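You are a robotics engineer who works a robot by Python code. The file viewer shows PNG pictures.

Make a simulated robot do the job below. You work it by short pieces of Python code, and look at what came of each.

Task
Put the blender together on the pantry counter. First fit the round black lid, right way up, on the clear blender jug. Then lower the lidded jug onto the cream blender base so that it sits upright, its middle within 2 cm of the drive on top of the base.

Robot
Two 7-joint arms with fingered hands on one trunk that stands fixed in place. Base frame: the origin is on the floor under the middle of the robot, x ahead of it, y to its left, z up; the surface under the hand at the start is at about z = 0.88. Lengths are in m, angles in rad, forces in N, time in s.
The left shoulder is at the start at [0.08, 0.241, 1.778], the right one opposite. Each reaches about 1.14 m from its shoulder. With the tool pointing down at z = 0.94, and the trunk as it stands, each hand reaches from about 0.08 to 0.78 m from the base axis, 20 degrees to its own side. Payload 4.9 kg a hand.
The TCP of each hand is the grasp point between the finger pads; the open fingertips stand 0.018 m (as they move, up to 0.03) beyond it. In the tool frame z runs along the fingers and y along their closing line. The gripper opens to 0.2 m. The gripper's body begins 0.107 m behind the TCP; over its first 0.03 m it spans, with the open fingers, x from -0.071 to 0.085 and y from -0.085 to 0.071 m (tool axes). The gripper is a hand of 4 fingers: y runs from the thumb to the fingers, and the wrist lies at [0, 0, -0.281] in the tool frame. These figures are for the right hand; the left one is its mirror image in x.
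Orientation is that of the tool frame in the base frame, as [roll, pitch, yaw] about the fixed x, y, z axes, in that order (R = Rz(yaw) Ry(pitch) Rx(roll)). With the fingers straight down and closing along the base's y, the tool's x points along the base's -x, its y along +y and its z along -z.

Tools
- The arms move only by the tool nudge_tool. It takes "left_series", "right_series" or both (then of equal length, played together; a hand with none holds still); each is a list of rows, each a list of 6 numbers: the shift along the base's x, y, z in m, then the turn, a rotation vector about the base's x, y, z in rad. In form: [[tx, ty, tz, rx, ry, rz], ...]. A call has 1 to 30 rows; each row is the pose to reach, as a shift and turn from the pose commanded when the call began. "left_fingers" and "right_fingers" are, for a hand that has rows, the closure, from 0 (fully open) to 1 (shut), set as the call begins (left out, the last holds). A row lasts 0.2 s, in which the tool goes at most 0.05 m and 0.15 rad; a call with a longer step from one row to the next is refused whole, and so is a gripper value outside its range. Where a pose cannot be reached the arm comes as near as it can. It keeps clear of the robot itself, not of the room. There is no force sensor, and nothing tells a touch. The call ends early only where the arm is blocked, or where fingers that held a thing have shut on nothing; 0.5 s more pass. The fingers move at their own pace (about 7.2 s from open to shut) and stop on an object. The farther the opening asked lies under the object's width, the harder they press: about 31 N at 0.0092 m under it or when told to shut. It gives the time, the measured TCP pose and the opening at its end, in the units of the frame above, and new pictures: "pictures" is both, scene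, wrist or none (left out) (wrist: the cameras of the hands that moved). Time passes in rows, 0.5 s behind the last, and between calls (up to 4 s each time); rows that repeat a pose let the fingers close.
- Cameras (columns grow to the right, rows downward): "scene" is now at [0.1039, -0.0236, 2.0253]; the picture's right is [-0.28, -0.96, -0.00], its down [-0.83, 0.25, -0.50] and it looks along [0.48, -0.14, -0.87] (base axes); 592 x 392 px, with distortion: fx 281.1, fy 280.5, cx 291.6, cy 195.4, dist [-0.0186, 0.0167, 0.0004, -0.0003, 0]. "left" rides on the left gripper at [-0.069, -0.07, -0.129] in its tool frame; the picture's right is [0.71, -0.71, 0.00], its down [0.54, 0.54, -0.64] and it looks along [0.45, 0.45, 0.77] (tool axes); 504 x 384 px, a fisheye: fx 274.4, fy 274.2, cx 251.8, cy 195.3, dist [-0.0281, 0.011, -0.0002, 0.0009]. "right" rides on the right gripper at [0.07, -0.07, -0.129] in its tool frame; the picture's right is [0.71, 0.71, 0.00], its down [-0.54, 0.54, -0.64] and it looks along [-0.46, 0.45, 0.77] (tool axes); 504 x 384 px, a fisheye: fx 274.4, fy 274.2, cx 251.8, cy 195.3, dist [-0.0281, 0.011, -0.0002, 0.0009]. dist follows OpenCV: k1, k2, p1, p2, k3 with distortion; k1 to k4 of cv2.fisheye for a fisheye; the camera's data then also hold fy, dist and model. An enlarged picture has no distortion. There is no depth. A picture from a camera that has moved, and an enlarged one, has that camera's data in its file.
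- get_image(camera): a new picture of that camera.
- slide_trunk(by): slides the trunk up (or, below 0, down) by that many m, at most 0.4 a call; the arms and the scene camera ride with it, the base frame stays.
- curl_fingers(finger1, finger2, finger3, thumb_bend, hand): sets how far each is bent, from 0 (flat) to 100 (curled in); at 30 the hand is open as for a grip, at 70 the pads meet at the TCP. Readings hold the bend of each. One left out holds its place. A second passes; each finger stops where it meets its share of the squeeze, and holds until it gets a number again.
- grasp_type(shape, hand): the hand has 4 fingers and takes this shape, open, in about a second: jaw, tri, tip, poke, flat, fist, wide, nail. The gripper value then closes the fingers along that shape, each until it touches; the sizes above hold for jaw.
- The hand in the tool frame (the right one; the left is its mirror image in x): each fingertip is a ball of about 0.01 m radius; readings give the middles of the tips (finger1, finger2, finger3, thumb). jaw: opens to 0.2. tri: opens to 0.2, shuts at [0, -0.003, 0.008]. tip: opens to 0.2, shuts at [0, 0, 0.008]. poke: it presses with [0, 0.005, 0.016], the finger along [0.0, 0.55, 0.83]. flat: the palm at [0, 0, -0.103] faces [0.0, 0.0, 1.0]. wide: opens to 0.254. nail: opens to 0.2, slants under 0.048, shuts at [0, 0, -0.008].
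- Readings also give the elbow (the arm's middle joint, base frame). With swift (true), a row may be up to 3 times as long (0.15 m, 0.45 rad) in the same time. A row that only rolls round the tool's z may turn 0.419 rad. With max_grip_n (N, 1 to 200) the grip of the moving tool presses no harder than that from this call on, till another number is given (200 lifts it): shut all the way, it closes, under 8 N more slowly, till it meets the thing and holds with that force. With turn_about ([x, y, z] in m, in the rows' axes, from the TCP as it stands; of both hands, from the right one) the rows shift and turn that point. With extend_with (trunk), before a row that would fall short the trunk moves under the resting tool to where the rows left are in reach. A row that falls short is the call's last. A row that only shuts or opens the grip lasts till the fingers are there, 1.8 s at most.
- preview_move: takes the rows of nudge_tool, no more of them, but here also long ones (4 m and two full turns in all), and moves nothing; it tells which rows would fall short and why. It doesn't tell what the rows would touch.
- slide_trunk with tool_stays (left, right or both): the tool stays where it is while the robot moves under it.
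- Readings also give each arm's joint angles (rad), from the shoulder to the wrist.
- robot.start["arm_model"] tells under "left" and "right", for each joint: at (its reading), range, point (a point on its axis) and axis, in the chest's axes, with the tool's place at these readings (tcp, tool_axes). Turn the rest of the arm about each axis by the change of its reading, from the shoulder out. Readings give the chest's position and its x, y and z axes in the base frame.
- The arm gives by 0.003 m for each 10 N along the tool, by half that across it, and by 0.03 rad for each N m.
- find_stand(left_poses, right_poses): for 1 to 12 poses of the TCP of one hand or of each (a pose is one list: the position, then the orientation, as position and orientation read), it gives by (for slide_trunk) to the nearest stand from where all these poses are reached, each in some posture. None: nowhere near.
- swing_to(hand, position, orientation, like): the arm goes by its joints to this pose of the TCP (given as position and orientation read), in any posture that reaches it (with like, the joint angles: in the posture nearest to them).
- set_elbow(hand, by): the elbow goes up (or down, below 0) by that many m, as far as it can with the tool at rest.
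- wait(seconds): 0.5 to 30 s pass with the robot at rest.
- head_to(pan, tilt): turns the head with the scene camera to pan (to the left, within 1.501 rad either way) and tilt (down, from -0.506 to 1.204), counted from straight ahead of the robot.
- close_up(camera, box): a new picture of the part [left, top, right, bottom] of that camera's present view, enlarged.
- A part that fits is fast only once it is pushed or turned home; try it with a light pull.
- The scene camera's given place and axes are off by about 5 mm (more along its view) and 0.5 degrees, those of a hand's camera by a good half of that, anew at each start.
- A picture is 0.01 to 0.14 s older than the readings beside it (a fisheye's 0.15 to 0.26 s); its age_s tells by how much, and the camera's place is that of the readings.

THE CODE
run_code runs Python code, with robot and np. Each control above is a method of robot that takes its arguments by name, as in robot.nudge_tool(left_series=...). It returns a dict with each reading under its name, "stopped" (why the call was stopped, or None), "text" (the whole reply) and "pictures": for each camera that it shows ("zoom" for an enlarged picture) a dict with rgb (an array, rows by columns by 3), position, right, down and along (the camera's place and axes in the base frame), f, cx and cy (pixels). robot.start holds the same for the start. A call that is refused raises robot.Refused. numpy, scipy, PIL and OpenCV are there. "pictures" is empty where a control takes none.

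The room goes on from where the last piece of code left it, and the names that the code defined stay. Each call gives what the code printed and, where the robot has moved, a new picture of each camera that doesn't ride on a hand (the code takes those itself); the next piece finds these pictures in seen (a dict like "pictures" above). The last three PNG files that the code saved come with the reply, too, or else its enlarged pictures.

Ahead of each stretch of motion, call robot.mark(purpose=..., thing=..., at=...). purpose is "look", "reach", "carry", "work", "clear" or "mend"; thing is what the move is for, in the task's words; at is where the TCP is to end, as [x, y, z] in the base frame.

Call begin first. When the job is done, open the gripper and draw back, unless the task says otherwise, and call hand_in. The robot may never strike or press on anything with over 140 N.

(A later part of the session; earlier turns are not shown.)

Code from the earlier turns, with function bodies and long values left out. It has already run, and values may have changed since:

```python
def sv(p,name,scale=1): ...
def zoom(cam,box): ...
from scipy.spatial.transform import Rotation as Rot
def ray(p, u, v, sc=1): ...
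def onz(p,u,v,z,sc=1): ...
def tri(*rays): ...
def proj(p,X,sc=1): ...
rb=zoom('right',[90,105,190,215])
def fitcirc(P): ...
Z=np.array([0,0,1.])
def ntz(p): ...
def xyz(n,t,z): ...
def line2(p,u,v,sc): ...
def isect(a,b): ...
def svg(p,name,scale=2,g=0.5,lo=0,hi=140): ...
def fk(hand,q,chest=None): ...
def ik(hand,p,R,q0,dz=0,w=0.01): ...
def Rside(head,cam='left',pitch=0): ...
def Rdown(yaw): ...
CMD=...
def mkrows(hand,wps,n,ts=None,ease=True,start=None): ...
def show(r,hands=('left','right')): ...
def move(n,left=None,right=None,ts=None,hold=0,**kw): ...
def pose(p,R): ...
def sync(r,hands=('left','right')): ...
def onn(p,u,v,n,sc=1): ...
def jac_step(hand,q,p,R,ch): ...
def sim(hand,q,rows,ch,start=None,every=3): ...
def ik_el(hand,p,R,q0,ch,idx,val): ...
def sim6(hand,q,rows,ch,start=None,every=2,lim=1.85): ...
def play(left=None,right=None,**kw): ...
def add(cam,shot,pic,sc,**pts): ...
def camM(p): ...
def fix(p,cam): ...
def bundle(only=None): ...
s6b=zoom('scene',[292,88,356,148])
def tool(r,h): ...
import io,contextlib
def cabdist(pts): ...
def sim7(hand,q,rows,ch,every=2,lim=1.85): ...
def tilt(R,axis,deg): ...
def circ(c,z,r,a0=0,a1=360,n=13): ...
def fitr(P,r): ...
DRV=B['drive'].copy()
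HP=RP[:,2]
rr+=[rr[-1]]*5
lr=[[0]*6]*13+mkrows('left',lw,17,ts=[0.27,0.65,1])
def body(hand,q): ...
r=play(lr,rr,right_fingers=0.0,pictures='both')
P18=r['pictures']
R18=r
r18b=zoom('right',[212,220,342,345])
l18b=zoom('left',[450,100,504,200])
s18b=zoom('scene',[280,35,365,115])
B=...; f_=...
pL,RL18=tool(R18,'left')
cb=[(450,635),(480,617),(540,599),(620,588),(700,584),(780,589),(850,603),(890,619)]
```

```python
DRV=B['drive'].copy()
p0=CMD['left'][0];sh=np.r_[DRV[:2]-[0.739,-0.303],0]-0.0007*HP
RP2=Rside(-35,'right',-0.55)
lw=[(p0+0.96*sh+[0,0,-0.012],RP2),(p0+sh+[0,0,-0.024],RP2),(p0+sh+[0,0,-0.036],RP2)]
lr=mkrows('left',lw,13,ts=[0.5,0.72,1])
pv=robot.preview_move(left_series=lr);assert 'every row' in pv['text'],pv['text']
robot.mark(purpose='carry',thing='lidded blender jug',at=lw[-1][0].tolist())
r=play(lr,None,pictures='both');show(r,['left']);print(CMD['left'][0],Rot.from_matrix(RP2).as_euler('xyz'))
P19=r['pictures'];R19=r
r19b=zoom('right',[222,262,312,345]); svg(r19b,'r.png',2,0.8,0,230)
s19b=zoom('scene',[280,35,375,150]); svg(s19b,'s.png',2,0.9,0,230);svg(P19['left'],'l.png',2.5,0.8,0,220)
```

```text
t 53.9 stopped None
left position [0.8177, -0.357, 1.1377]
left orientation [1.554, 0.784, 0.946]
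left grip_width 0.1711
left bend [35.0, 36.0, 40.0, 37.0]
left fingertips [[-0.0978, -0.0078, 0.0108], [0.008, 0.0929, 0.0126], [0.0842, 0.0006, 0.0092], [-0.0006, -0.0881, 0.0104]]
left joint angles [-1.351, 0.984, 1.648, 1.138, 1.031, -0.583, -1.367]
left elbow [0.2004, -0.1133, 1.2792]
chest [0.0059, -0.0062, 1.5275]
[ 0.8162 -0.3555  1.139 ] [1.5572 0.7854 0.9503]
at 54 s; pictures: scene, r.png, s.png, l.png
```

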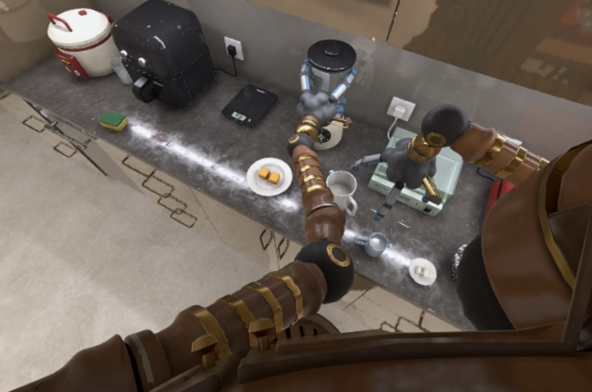

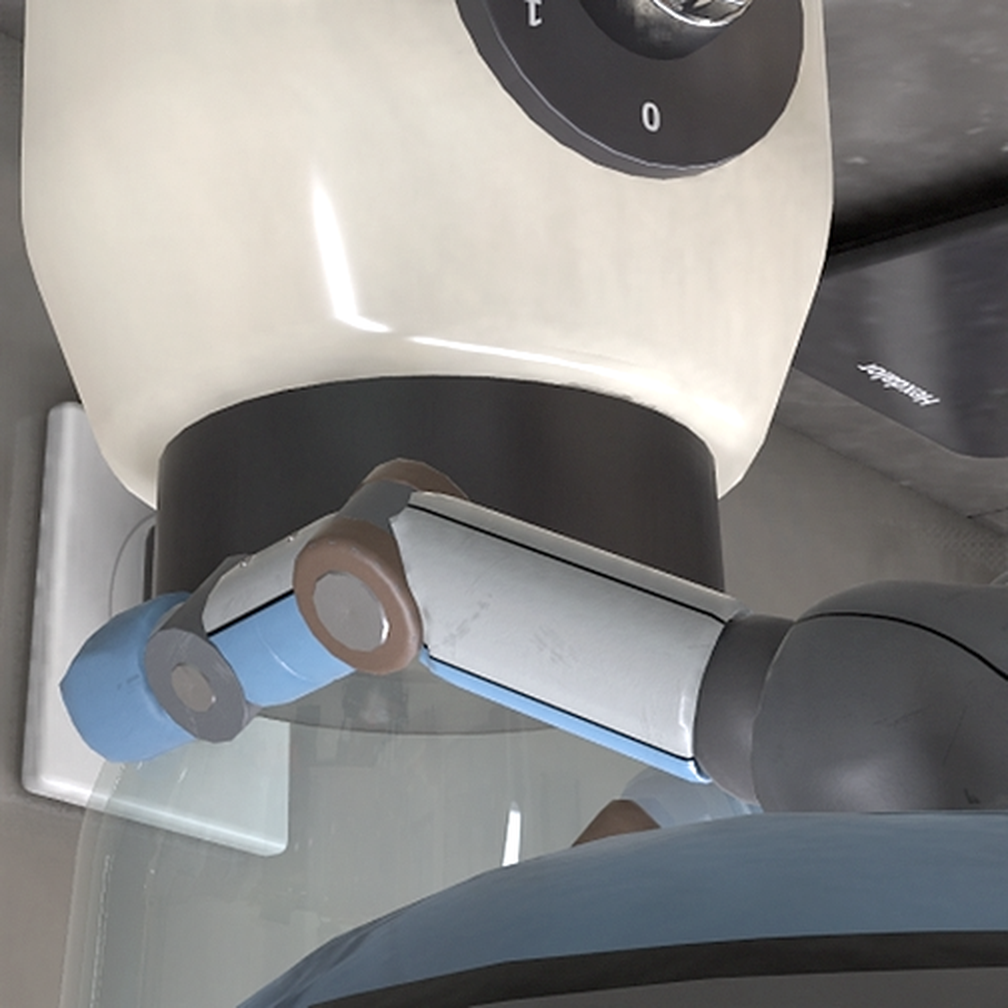

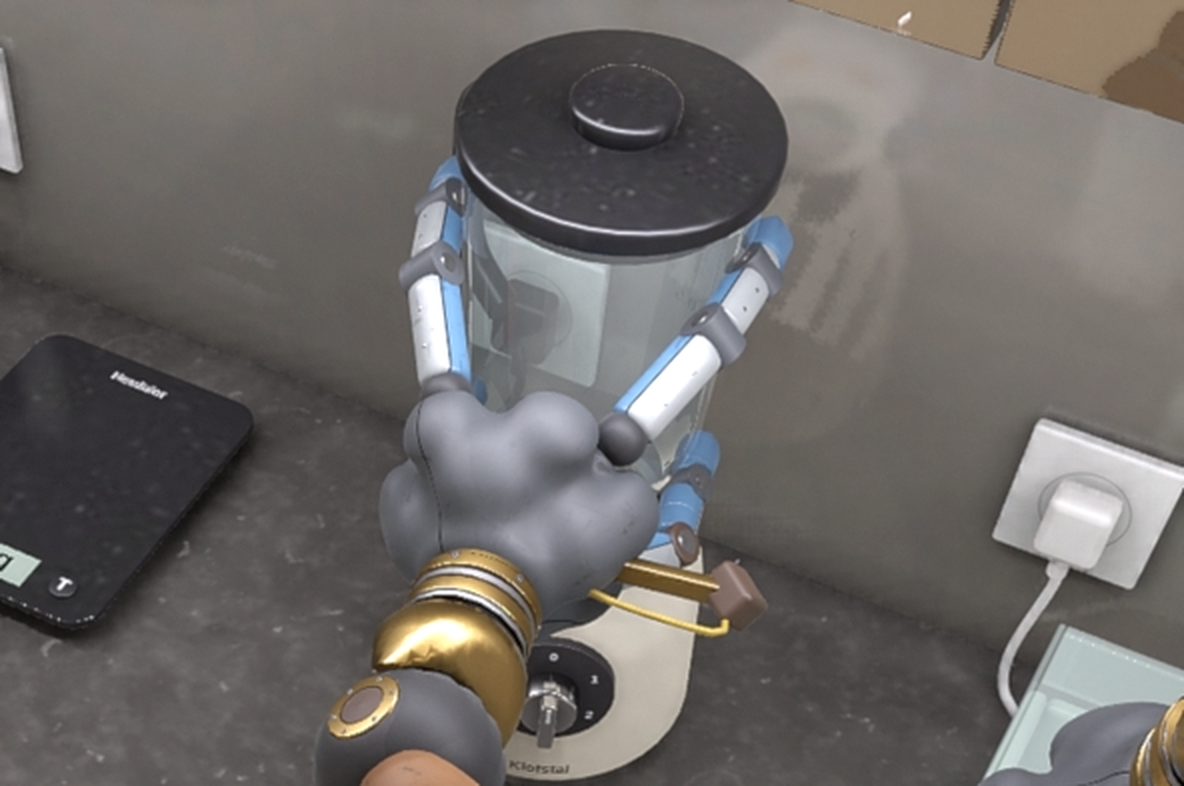

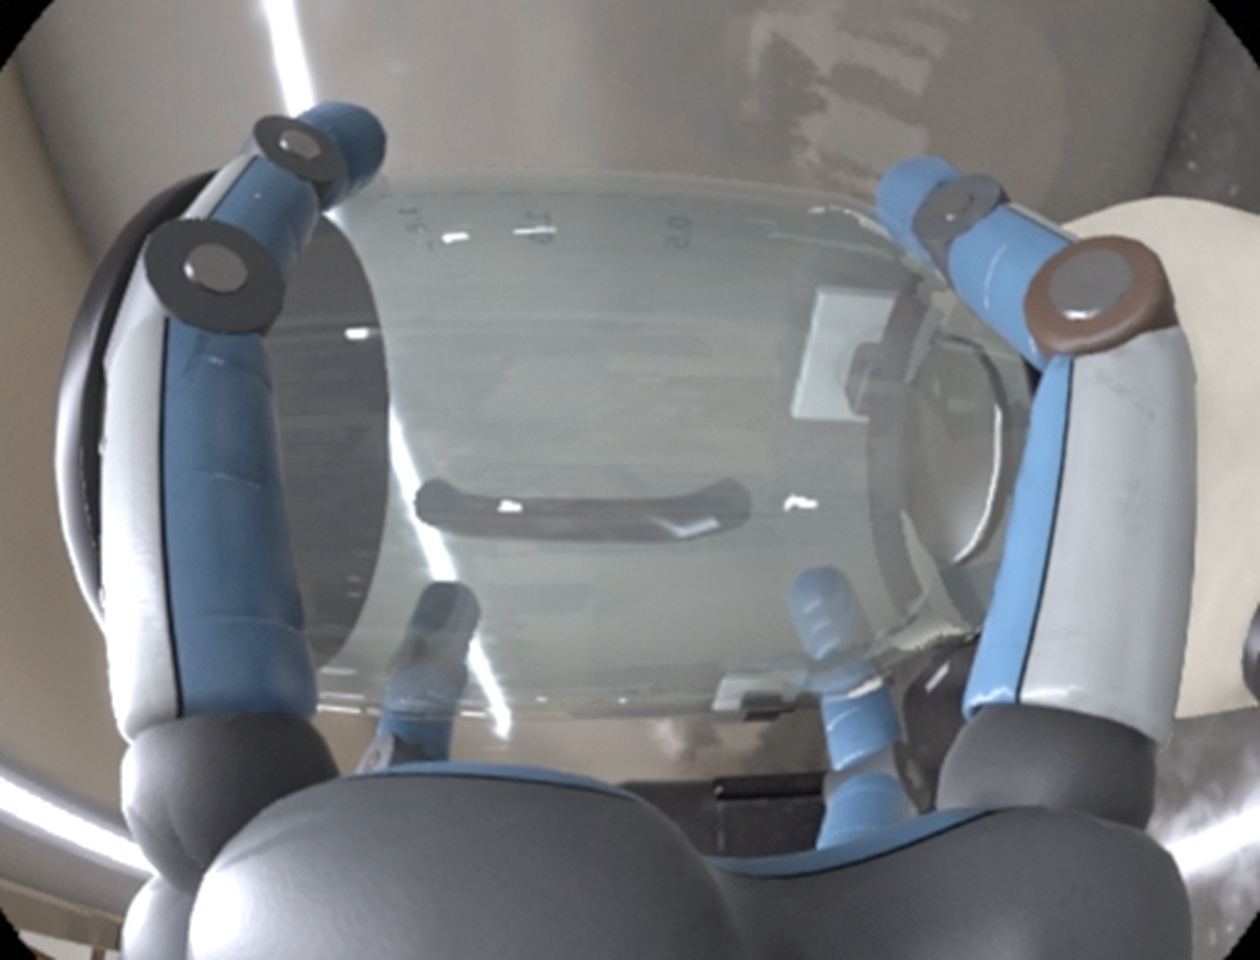

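```python
cb=[(160,462),(175,437),(215,413),(280,393),(360,380),(440,376),(520,380),(600,393),(670,418),(705,443),(715,465)]
Rc=fix(r19b,'right')
print('m0',proj(Rc,B['m0'],2),'seen (651,117)')
for z in (1.028,1.030,1.031,1.032,1.034): P=[onz(Rc,*q,z,2) for q in cb];print(z,fitcirc(P),fitr(P,0.0505),'drive at this z',onz(fix(r18b,'right'),368,616,z,2)[:2])
pL,_=tool(R19,'left');print('jug centre by hand',pL+0.0074*HP)
print('lid',fitr([onz(fix(s19b,'scene'),*q,pL[2]-0.1087+0.2065,2) for q in [(457,160),(480,202),(530,235),(620,254),(700,245),(755,215),(785,165)]],0.074))
e=zoom('right',[236,283,282,315]);svg(e,'r.png',2,1,0,255)
```

```text
m0 [[654.4729 119.5962]] seen (651,117)
1.028 (array([ 0.8296, -0.3597]), np.float64(0.0525), 0.00012) (array([ 0.8272, -0.36  ]), 0.0008) drive at this z [ 0.8311 -0.3605]
1.03 (array([ 0.8235, -0.3605]), np.float64(0.0518), 0.00012) (array([ 0.8218, -0.3607]), 0.00055) drive at this z [ 0.8249 -0.3612]
1.031 (array([ 0.8205, -0.3609]), np.float64(0.0515), 0.00012) (array([ 0.8192, -0.361 ]), 0.00043) drive at this z [ 0.8219 -0.3616]
1.032 (array([ 0.8174, -0.3613]), np.float64(0.0512), 0.00012) (array([ 0.8165, -0.3614]), 0.00031) drive at this z [ 0.8188 -0.362 ]
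1.034 (array([ 0.8113, -0.362 ]), np.float64(0.0506), 0.00012) (array([ 0.8112, -0.3621]), 0.00013) drive at this z [ 0.8127 -0.3627]
jug centre by hand [ 0.8238 -0.3612  1.1377]
lid (array([ 0.8256, -0.362 ]), 0.00051)
at 54 s; pictures: r.png
```

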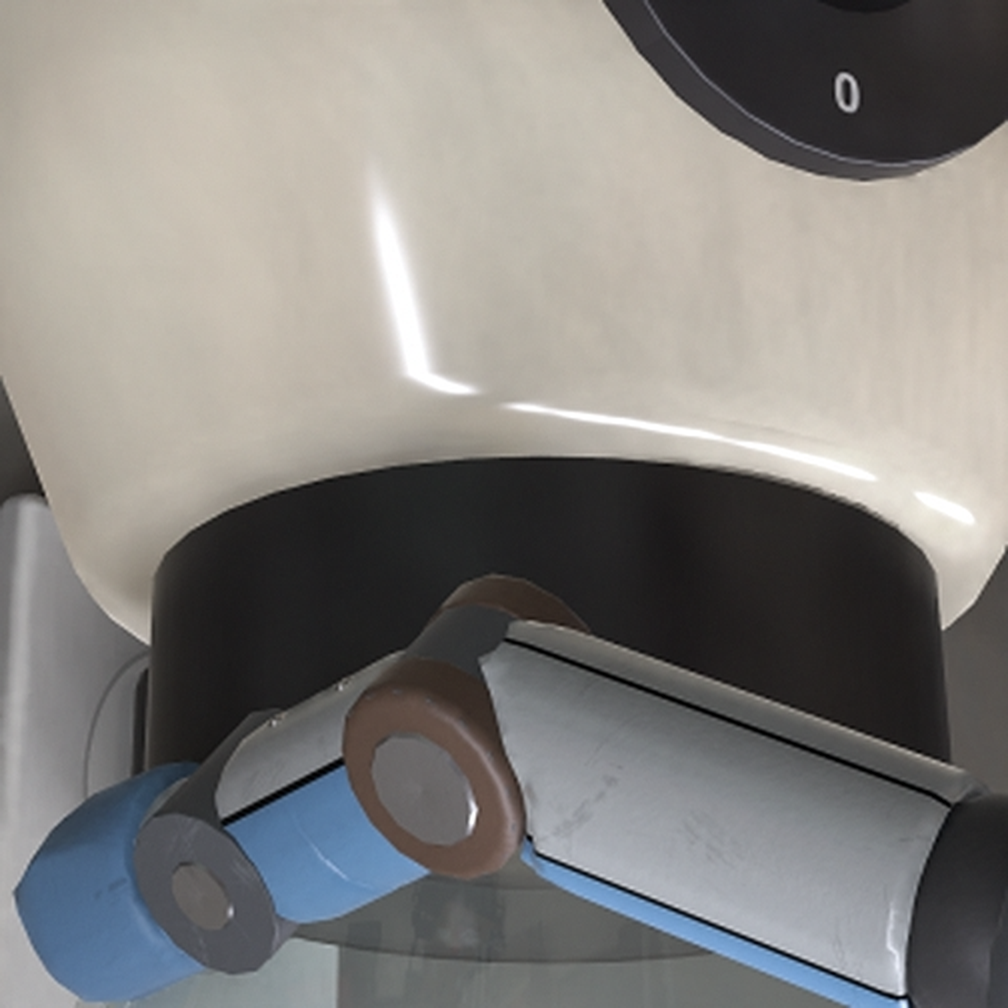

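```python
p0=CMD['left'][0];END=p0-0.17*HP+0.025*np.cross(Z,HP)+[0,0,0.008]
robot.mark(purpose='clear',thing='lidded blender jug',at=END.tolist())
r=play([[0,0,0,0,0,0]],None,left_fingers=0.0,pictures='both');show(r,['left'])
P20=r['pictures'];R20=r
r20b=zoom('right',[222,262,312,345]); svg(r20b,'r.png',2,0.8,0,230)
s20b=zoom('scene',[280,35,375,150]); svg(s20b,'s.png',2,0.9,0,230);svg(P20['left'],'l.png',2,0.8,0,220)
lr=mkrows('left',[(p0-0.095*HP,RP2),(END,Rside(-33,'right'))],9,ts=[0.56,1])
print(robot.preview_move(left_series=lr)['text'])
```

```text
t 55.9 stopped None
left position [0.8182, -0.3565, 1.138]
left orientation [1.557, 0.785, 0.949]
left grip_width 0.252
left bend [10.0, 11.0, 11.0, 0.0]
left fingertips [[-0.1393, 0.0, -0.0096], [0.001, 0.1386, -0.0092], [0.1373, 0.0002, -0.0087], [0.0, -0.1359, -0.0118]]
left joint angles [-1.349, 0.984, 1.646, 1.136, 1.028, -0.581, -1.365]
left elbow [0.2055, -0.1121, 1.2765]
chest [0.0044, -0.004, 1.5271]
every row is in reach
left fingertips at the last pose, as now bent (base frame): [[0.631, -0.315, 1.246], [0.738, -0.151, 1.244], [0.737, -0.152, 1.05], [0.629, -0.312, 1.051]]
at 56 s; pictures: scene, r.png, s.png, l.png
```

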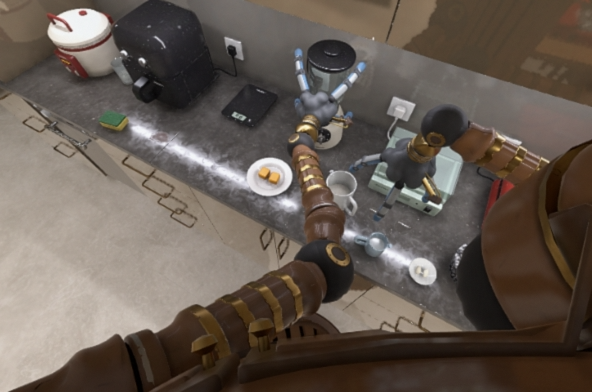

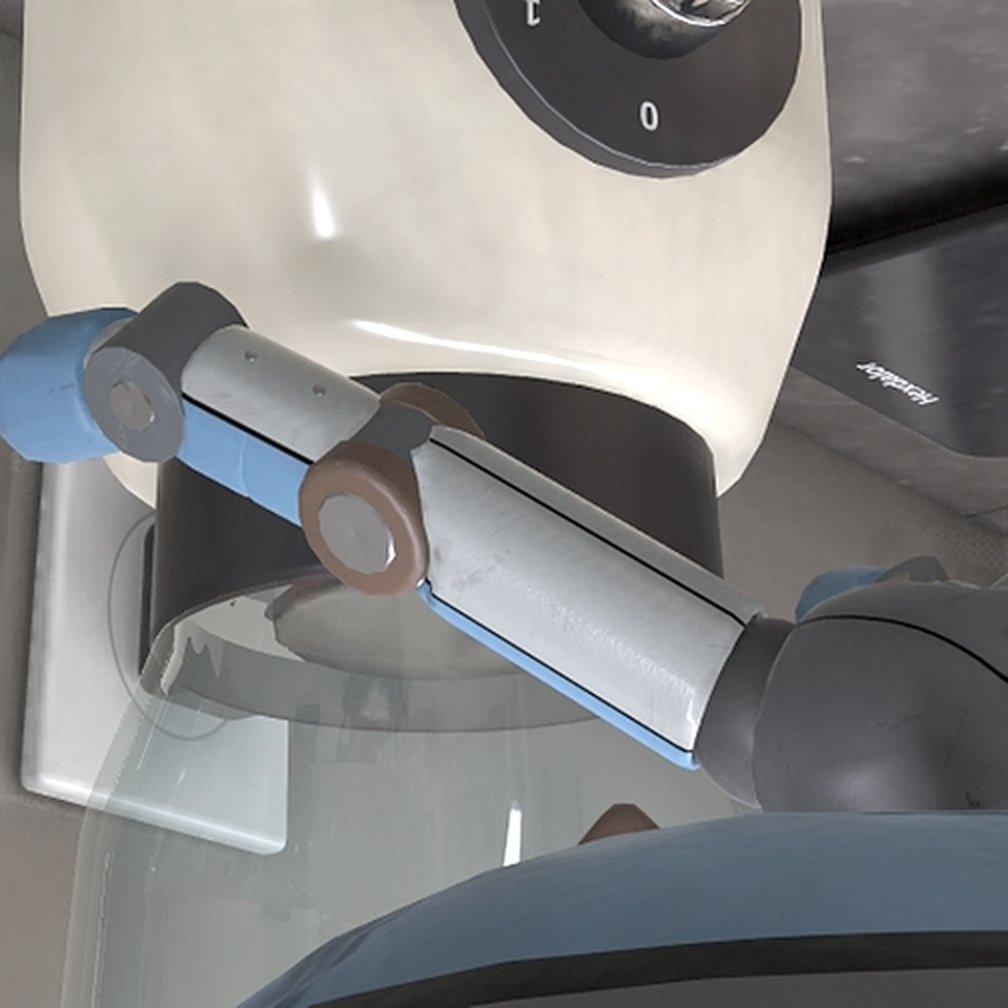

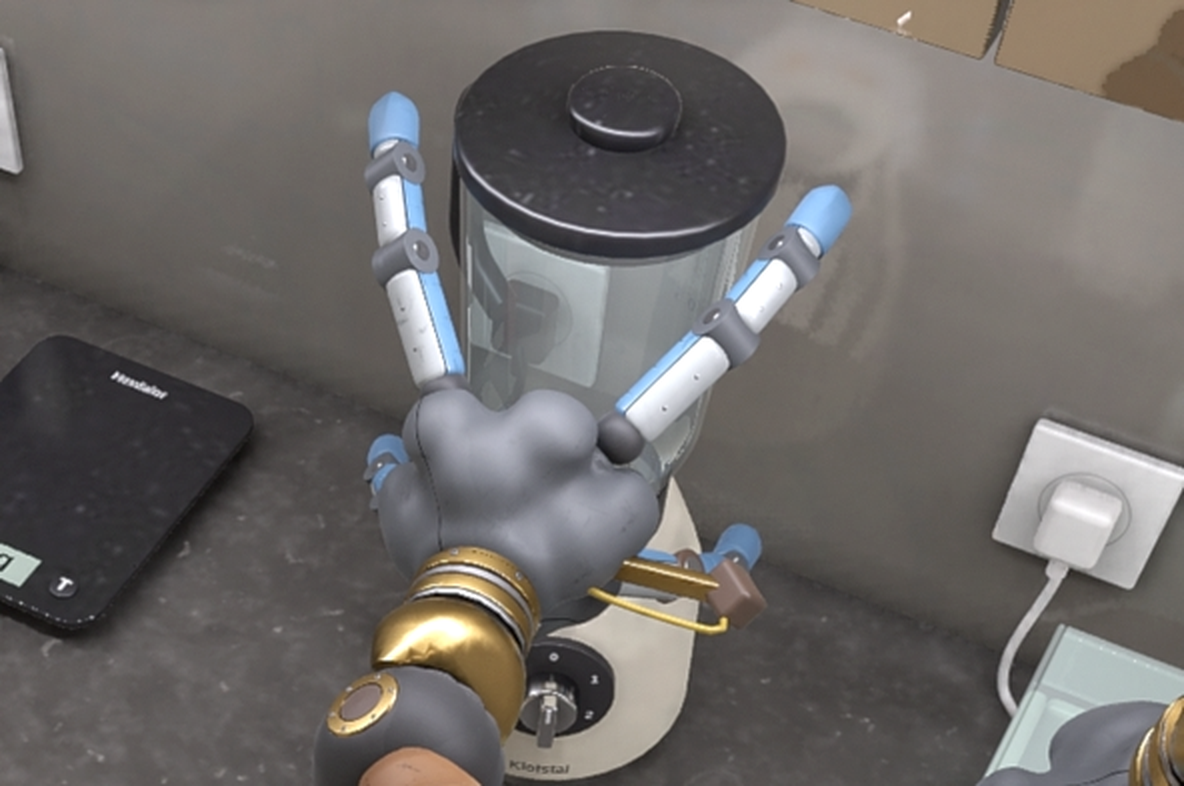

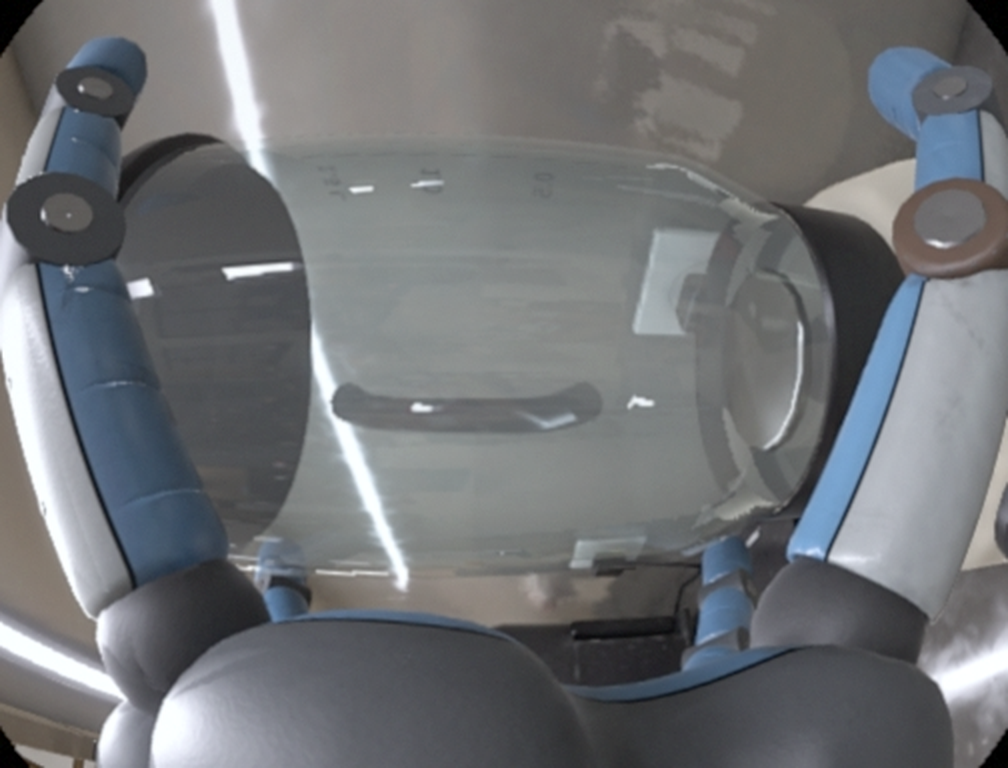

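```python
r=play(lr,None,pictures='both');show(r)
P21=r['pictures'];R21=r
r21b=zoom('right',[212,220,342,345]); svg(r21b,'r.png',2,0.8,0,230)
sv(P21['scene'],'s.png',2.5)
l21b=zoom('left',[130,0,440,170]); svg({'rgb':np.rot90(l21b['rgb'],-1)},'l.png',2,0.8,0,220)
```

```text
t 58.3 stopped None
left position [0.6905, -0.2387, 1.1473]
left orientation [1.574, 0.786, 0.991]
left grip_width 0.252
left bend [10.0, 11.0, 11.0, 0.0]
left fingertips [[-0.1393, 0.0, -0.0096], [0.001, 0.1386, -0.0092], [0.1373, 0.0002, -0.0087], [0.0, -0.1359, -0.0118]]
left joint angles [-1.766, 0.918, 1.915, 1.731, 0.897, -0.745, -1.033]
left elbow [0.0529, -0.1059, 1.244]
right position [0.4298, -0.4161, 1.0885]
right orientation [3.038, 0.118, 2.442]
right grip_width 0.2002
right bend [30.0, 30.0, 30.0, 30.0]
right fingertips [[0.1097, -0.0001, 0.0078], [-0.0001, 0.1106, 0.0081], [-0.1105, 0.0003, 0.0092], [0.0006, -0.1104, 0.0081]]
right joint angles [1.758, 1.171, -1.873, 2.417, 0.986, -1.56, -0.187]
right elbow [0.0428, -0.649, 1.3422]
chest [0.0031, -0.0046, 1.5277]
at 58 s; pictures: scene, r.png, s.png, l.png
```

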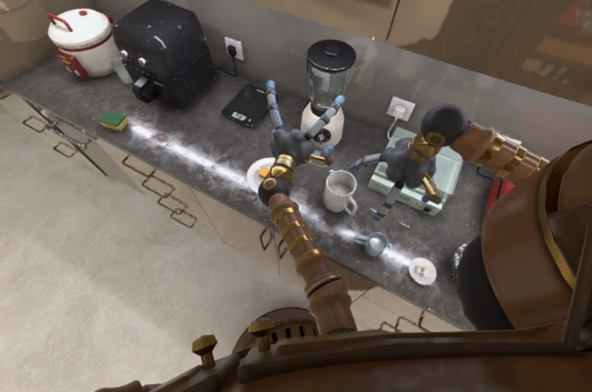

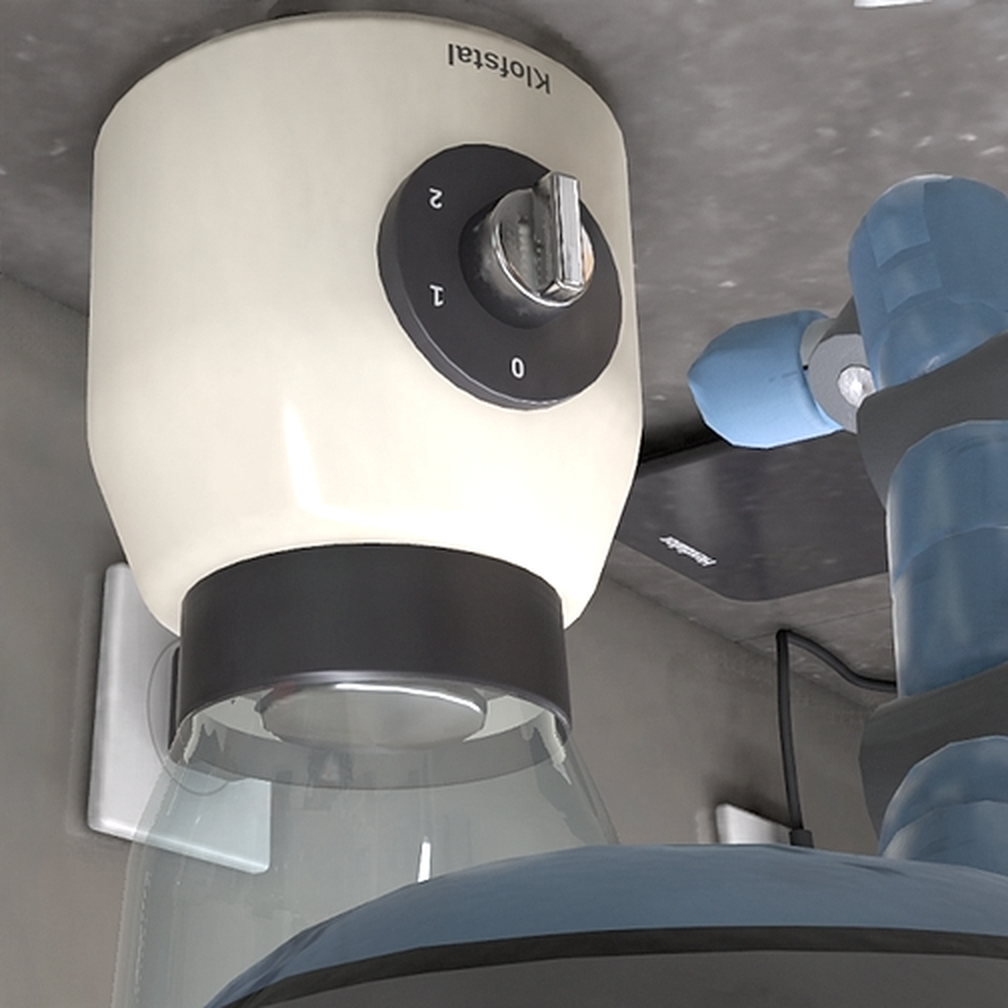

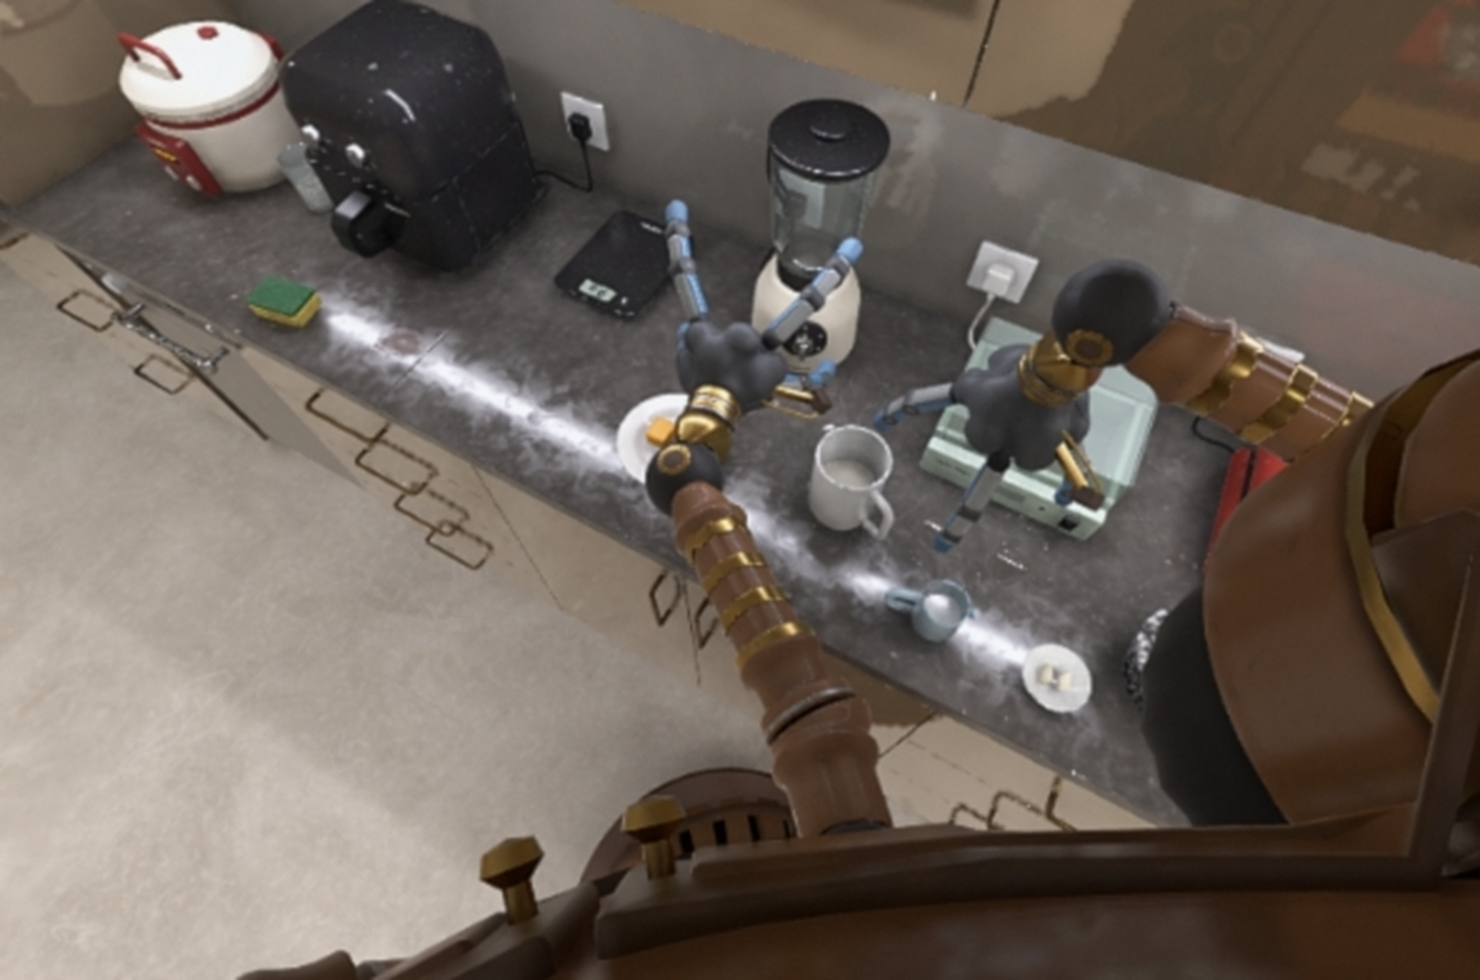

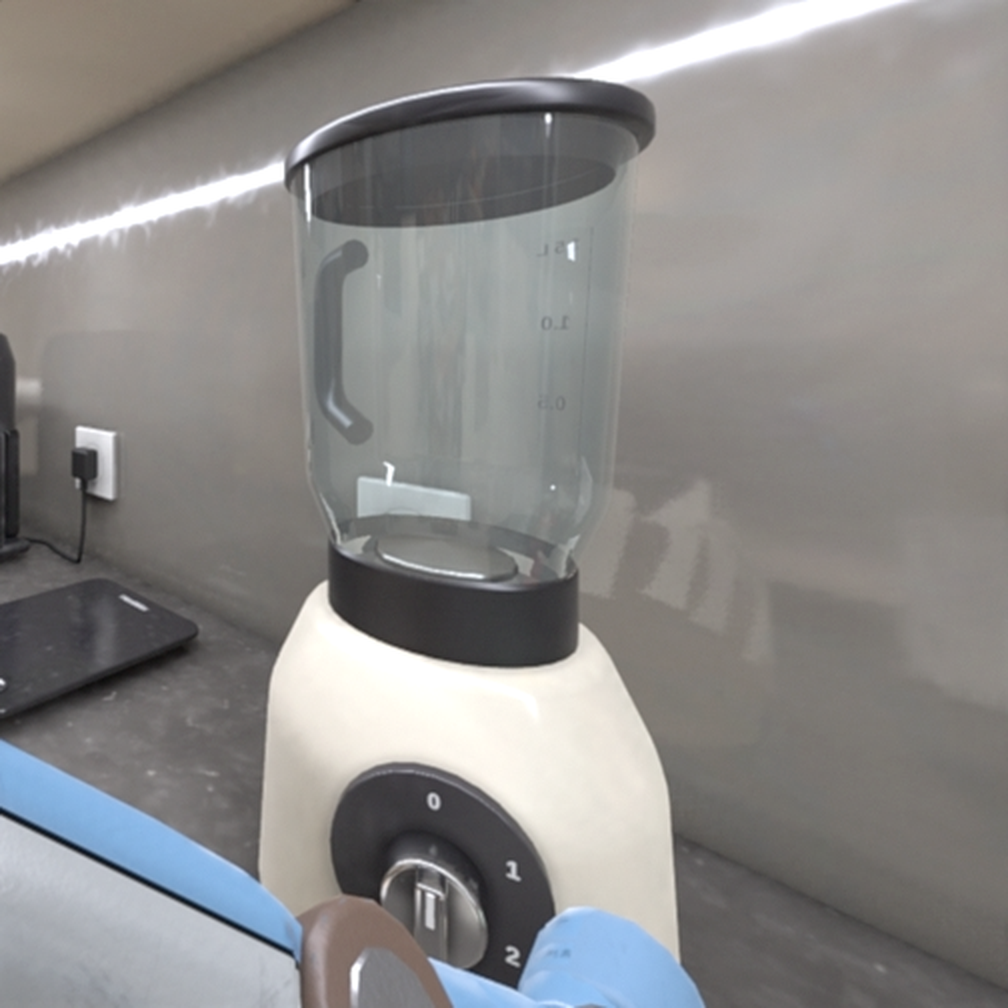

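Request:
hand_in()

```text
Handed in.
```

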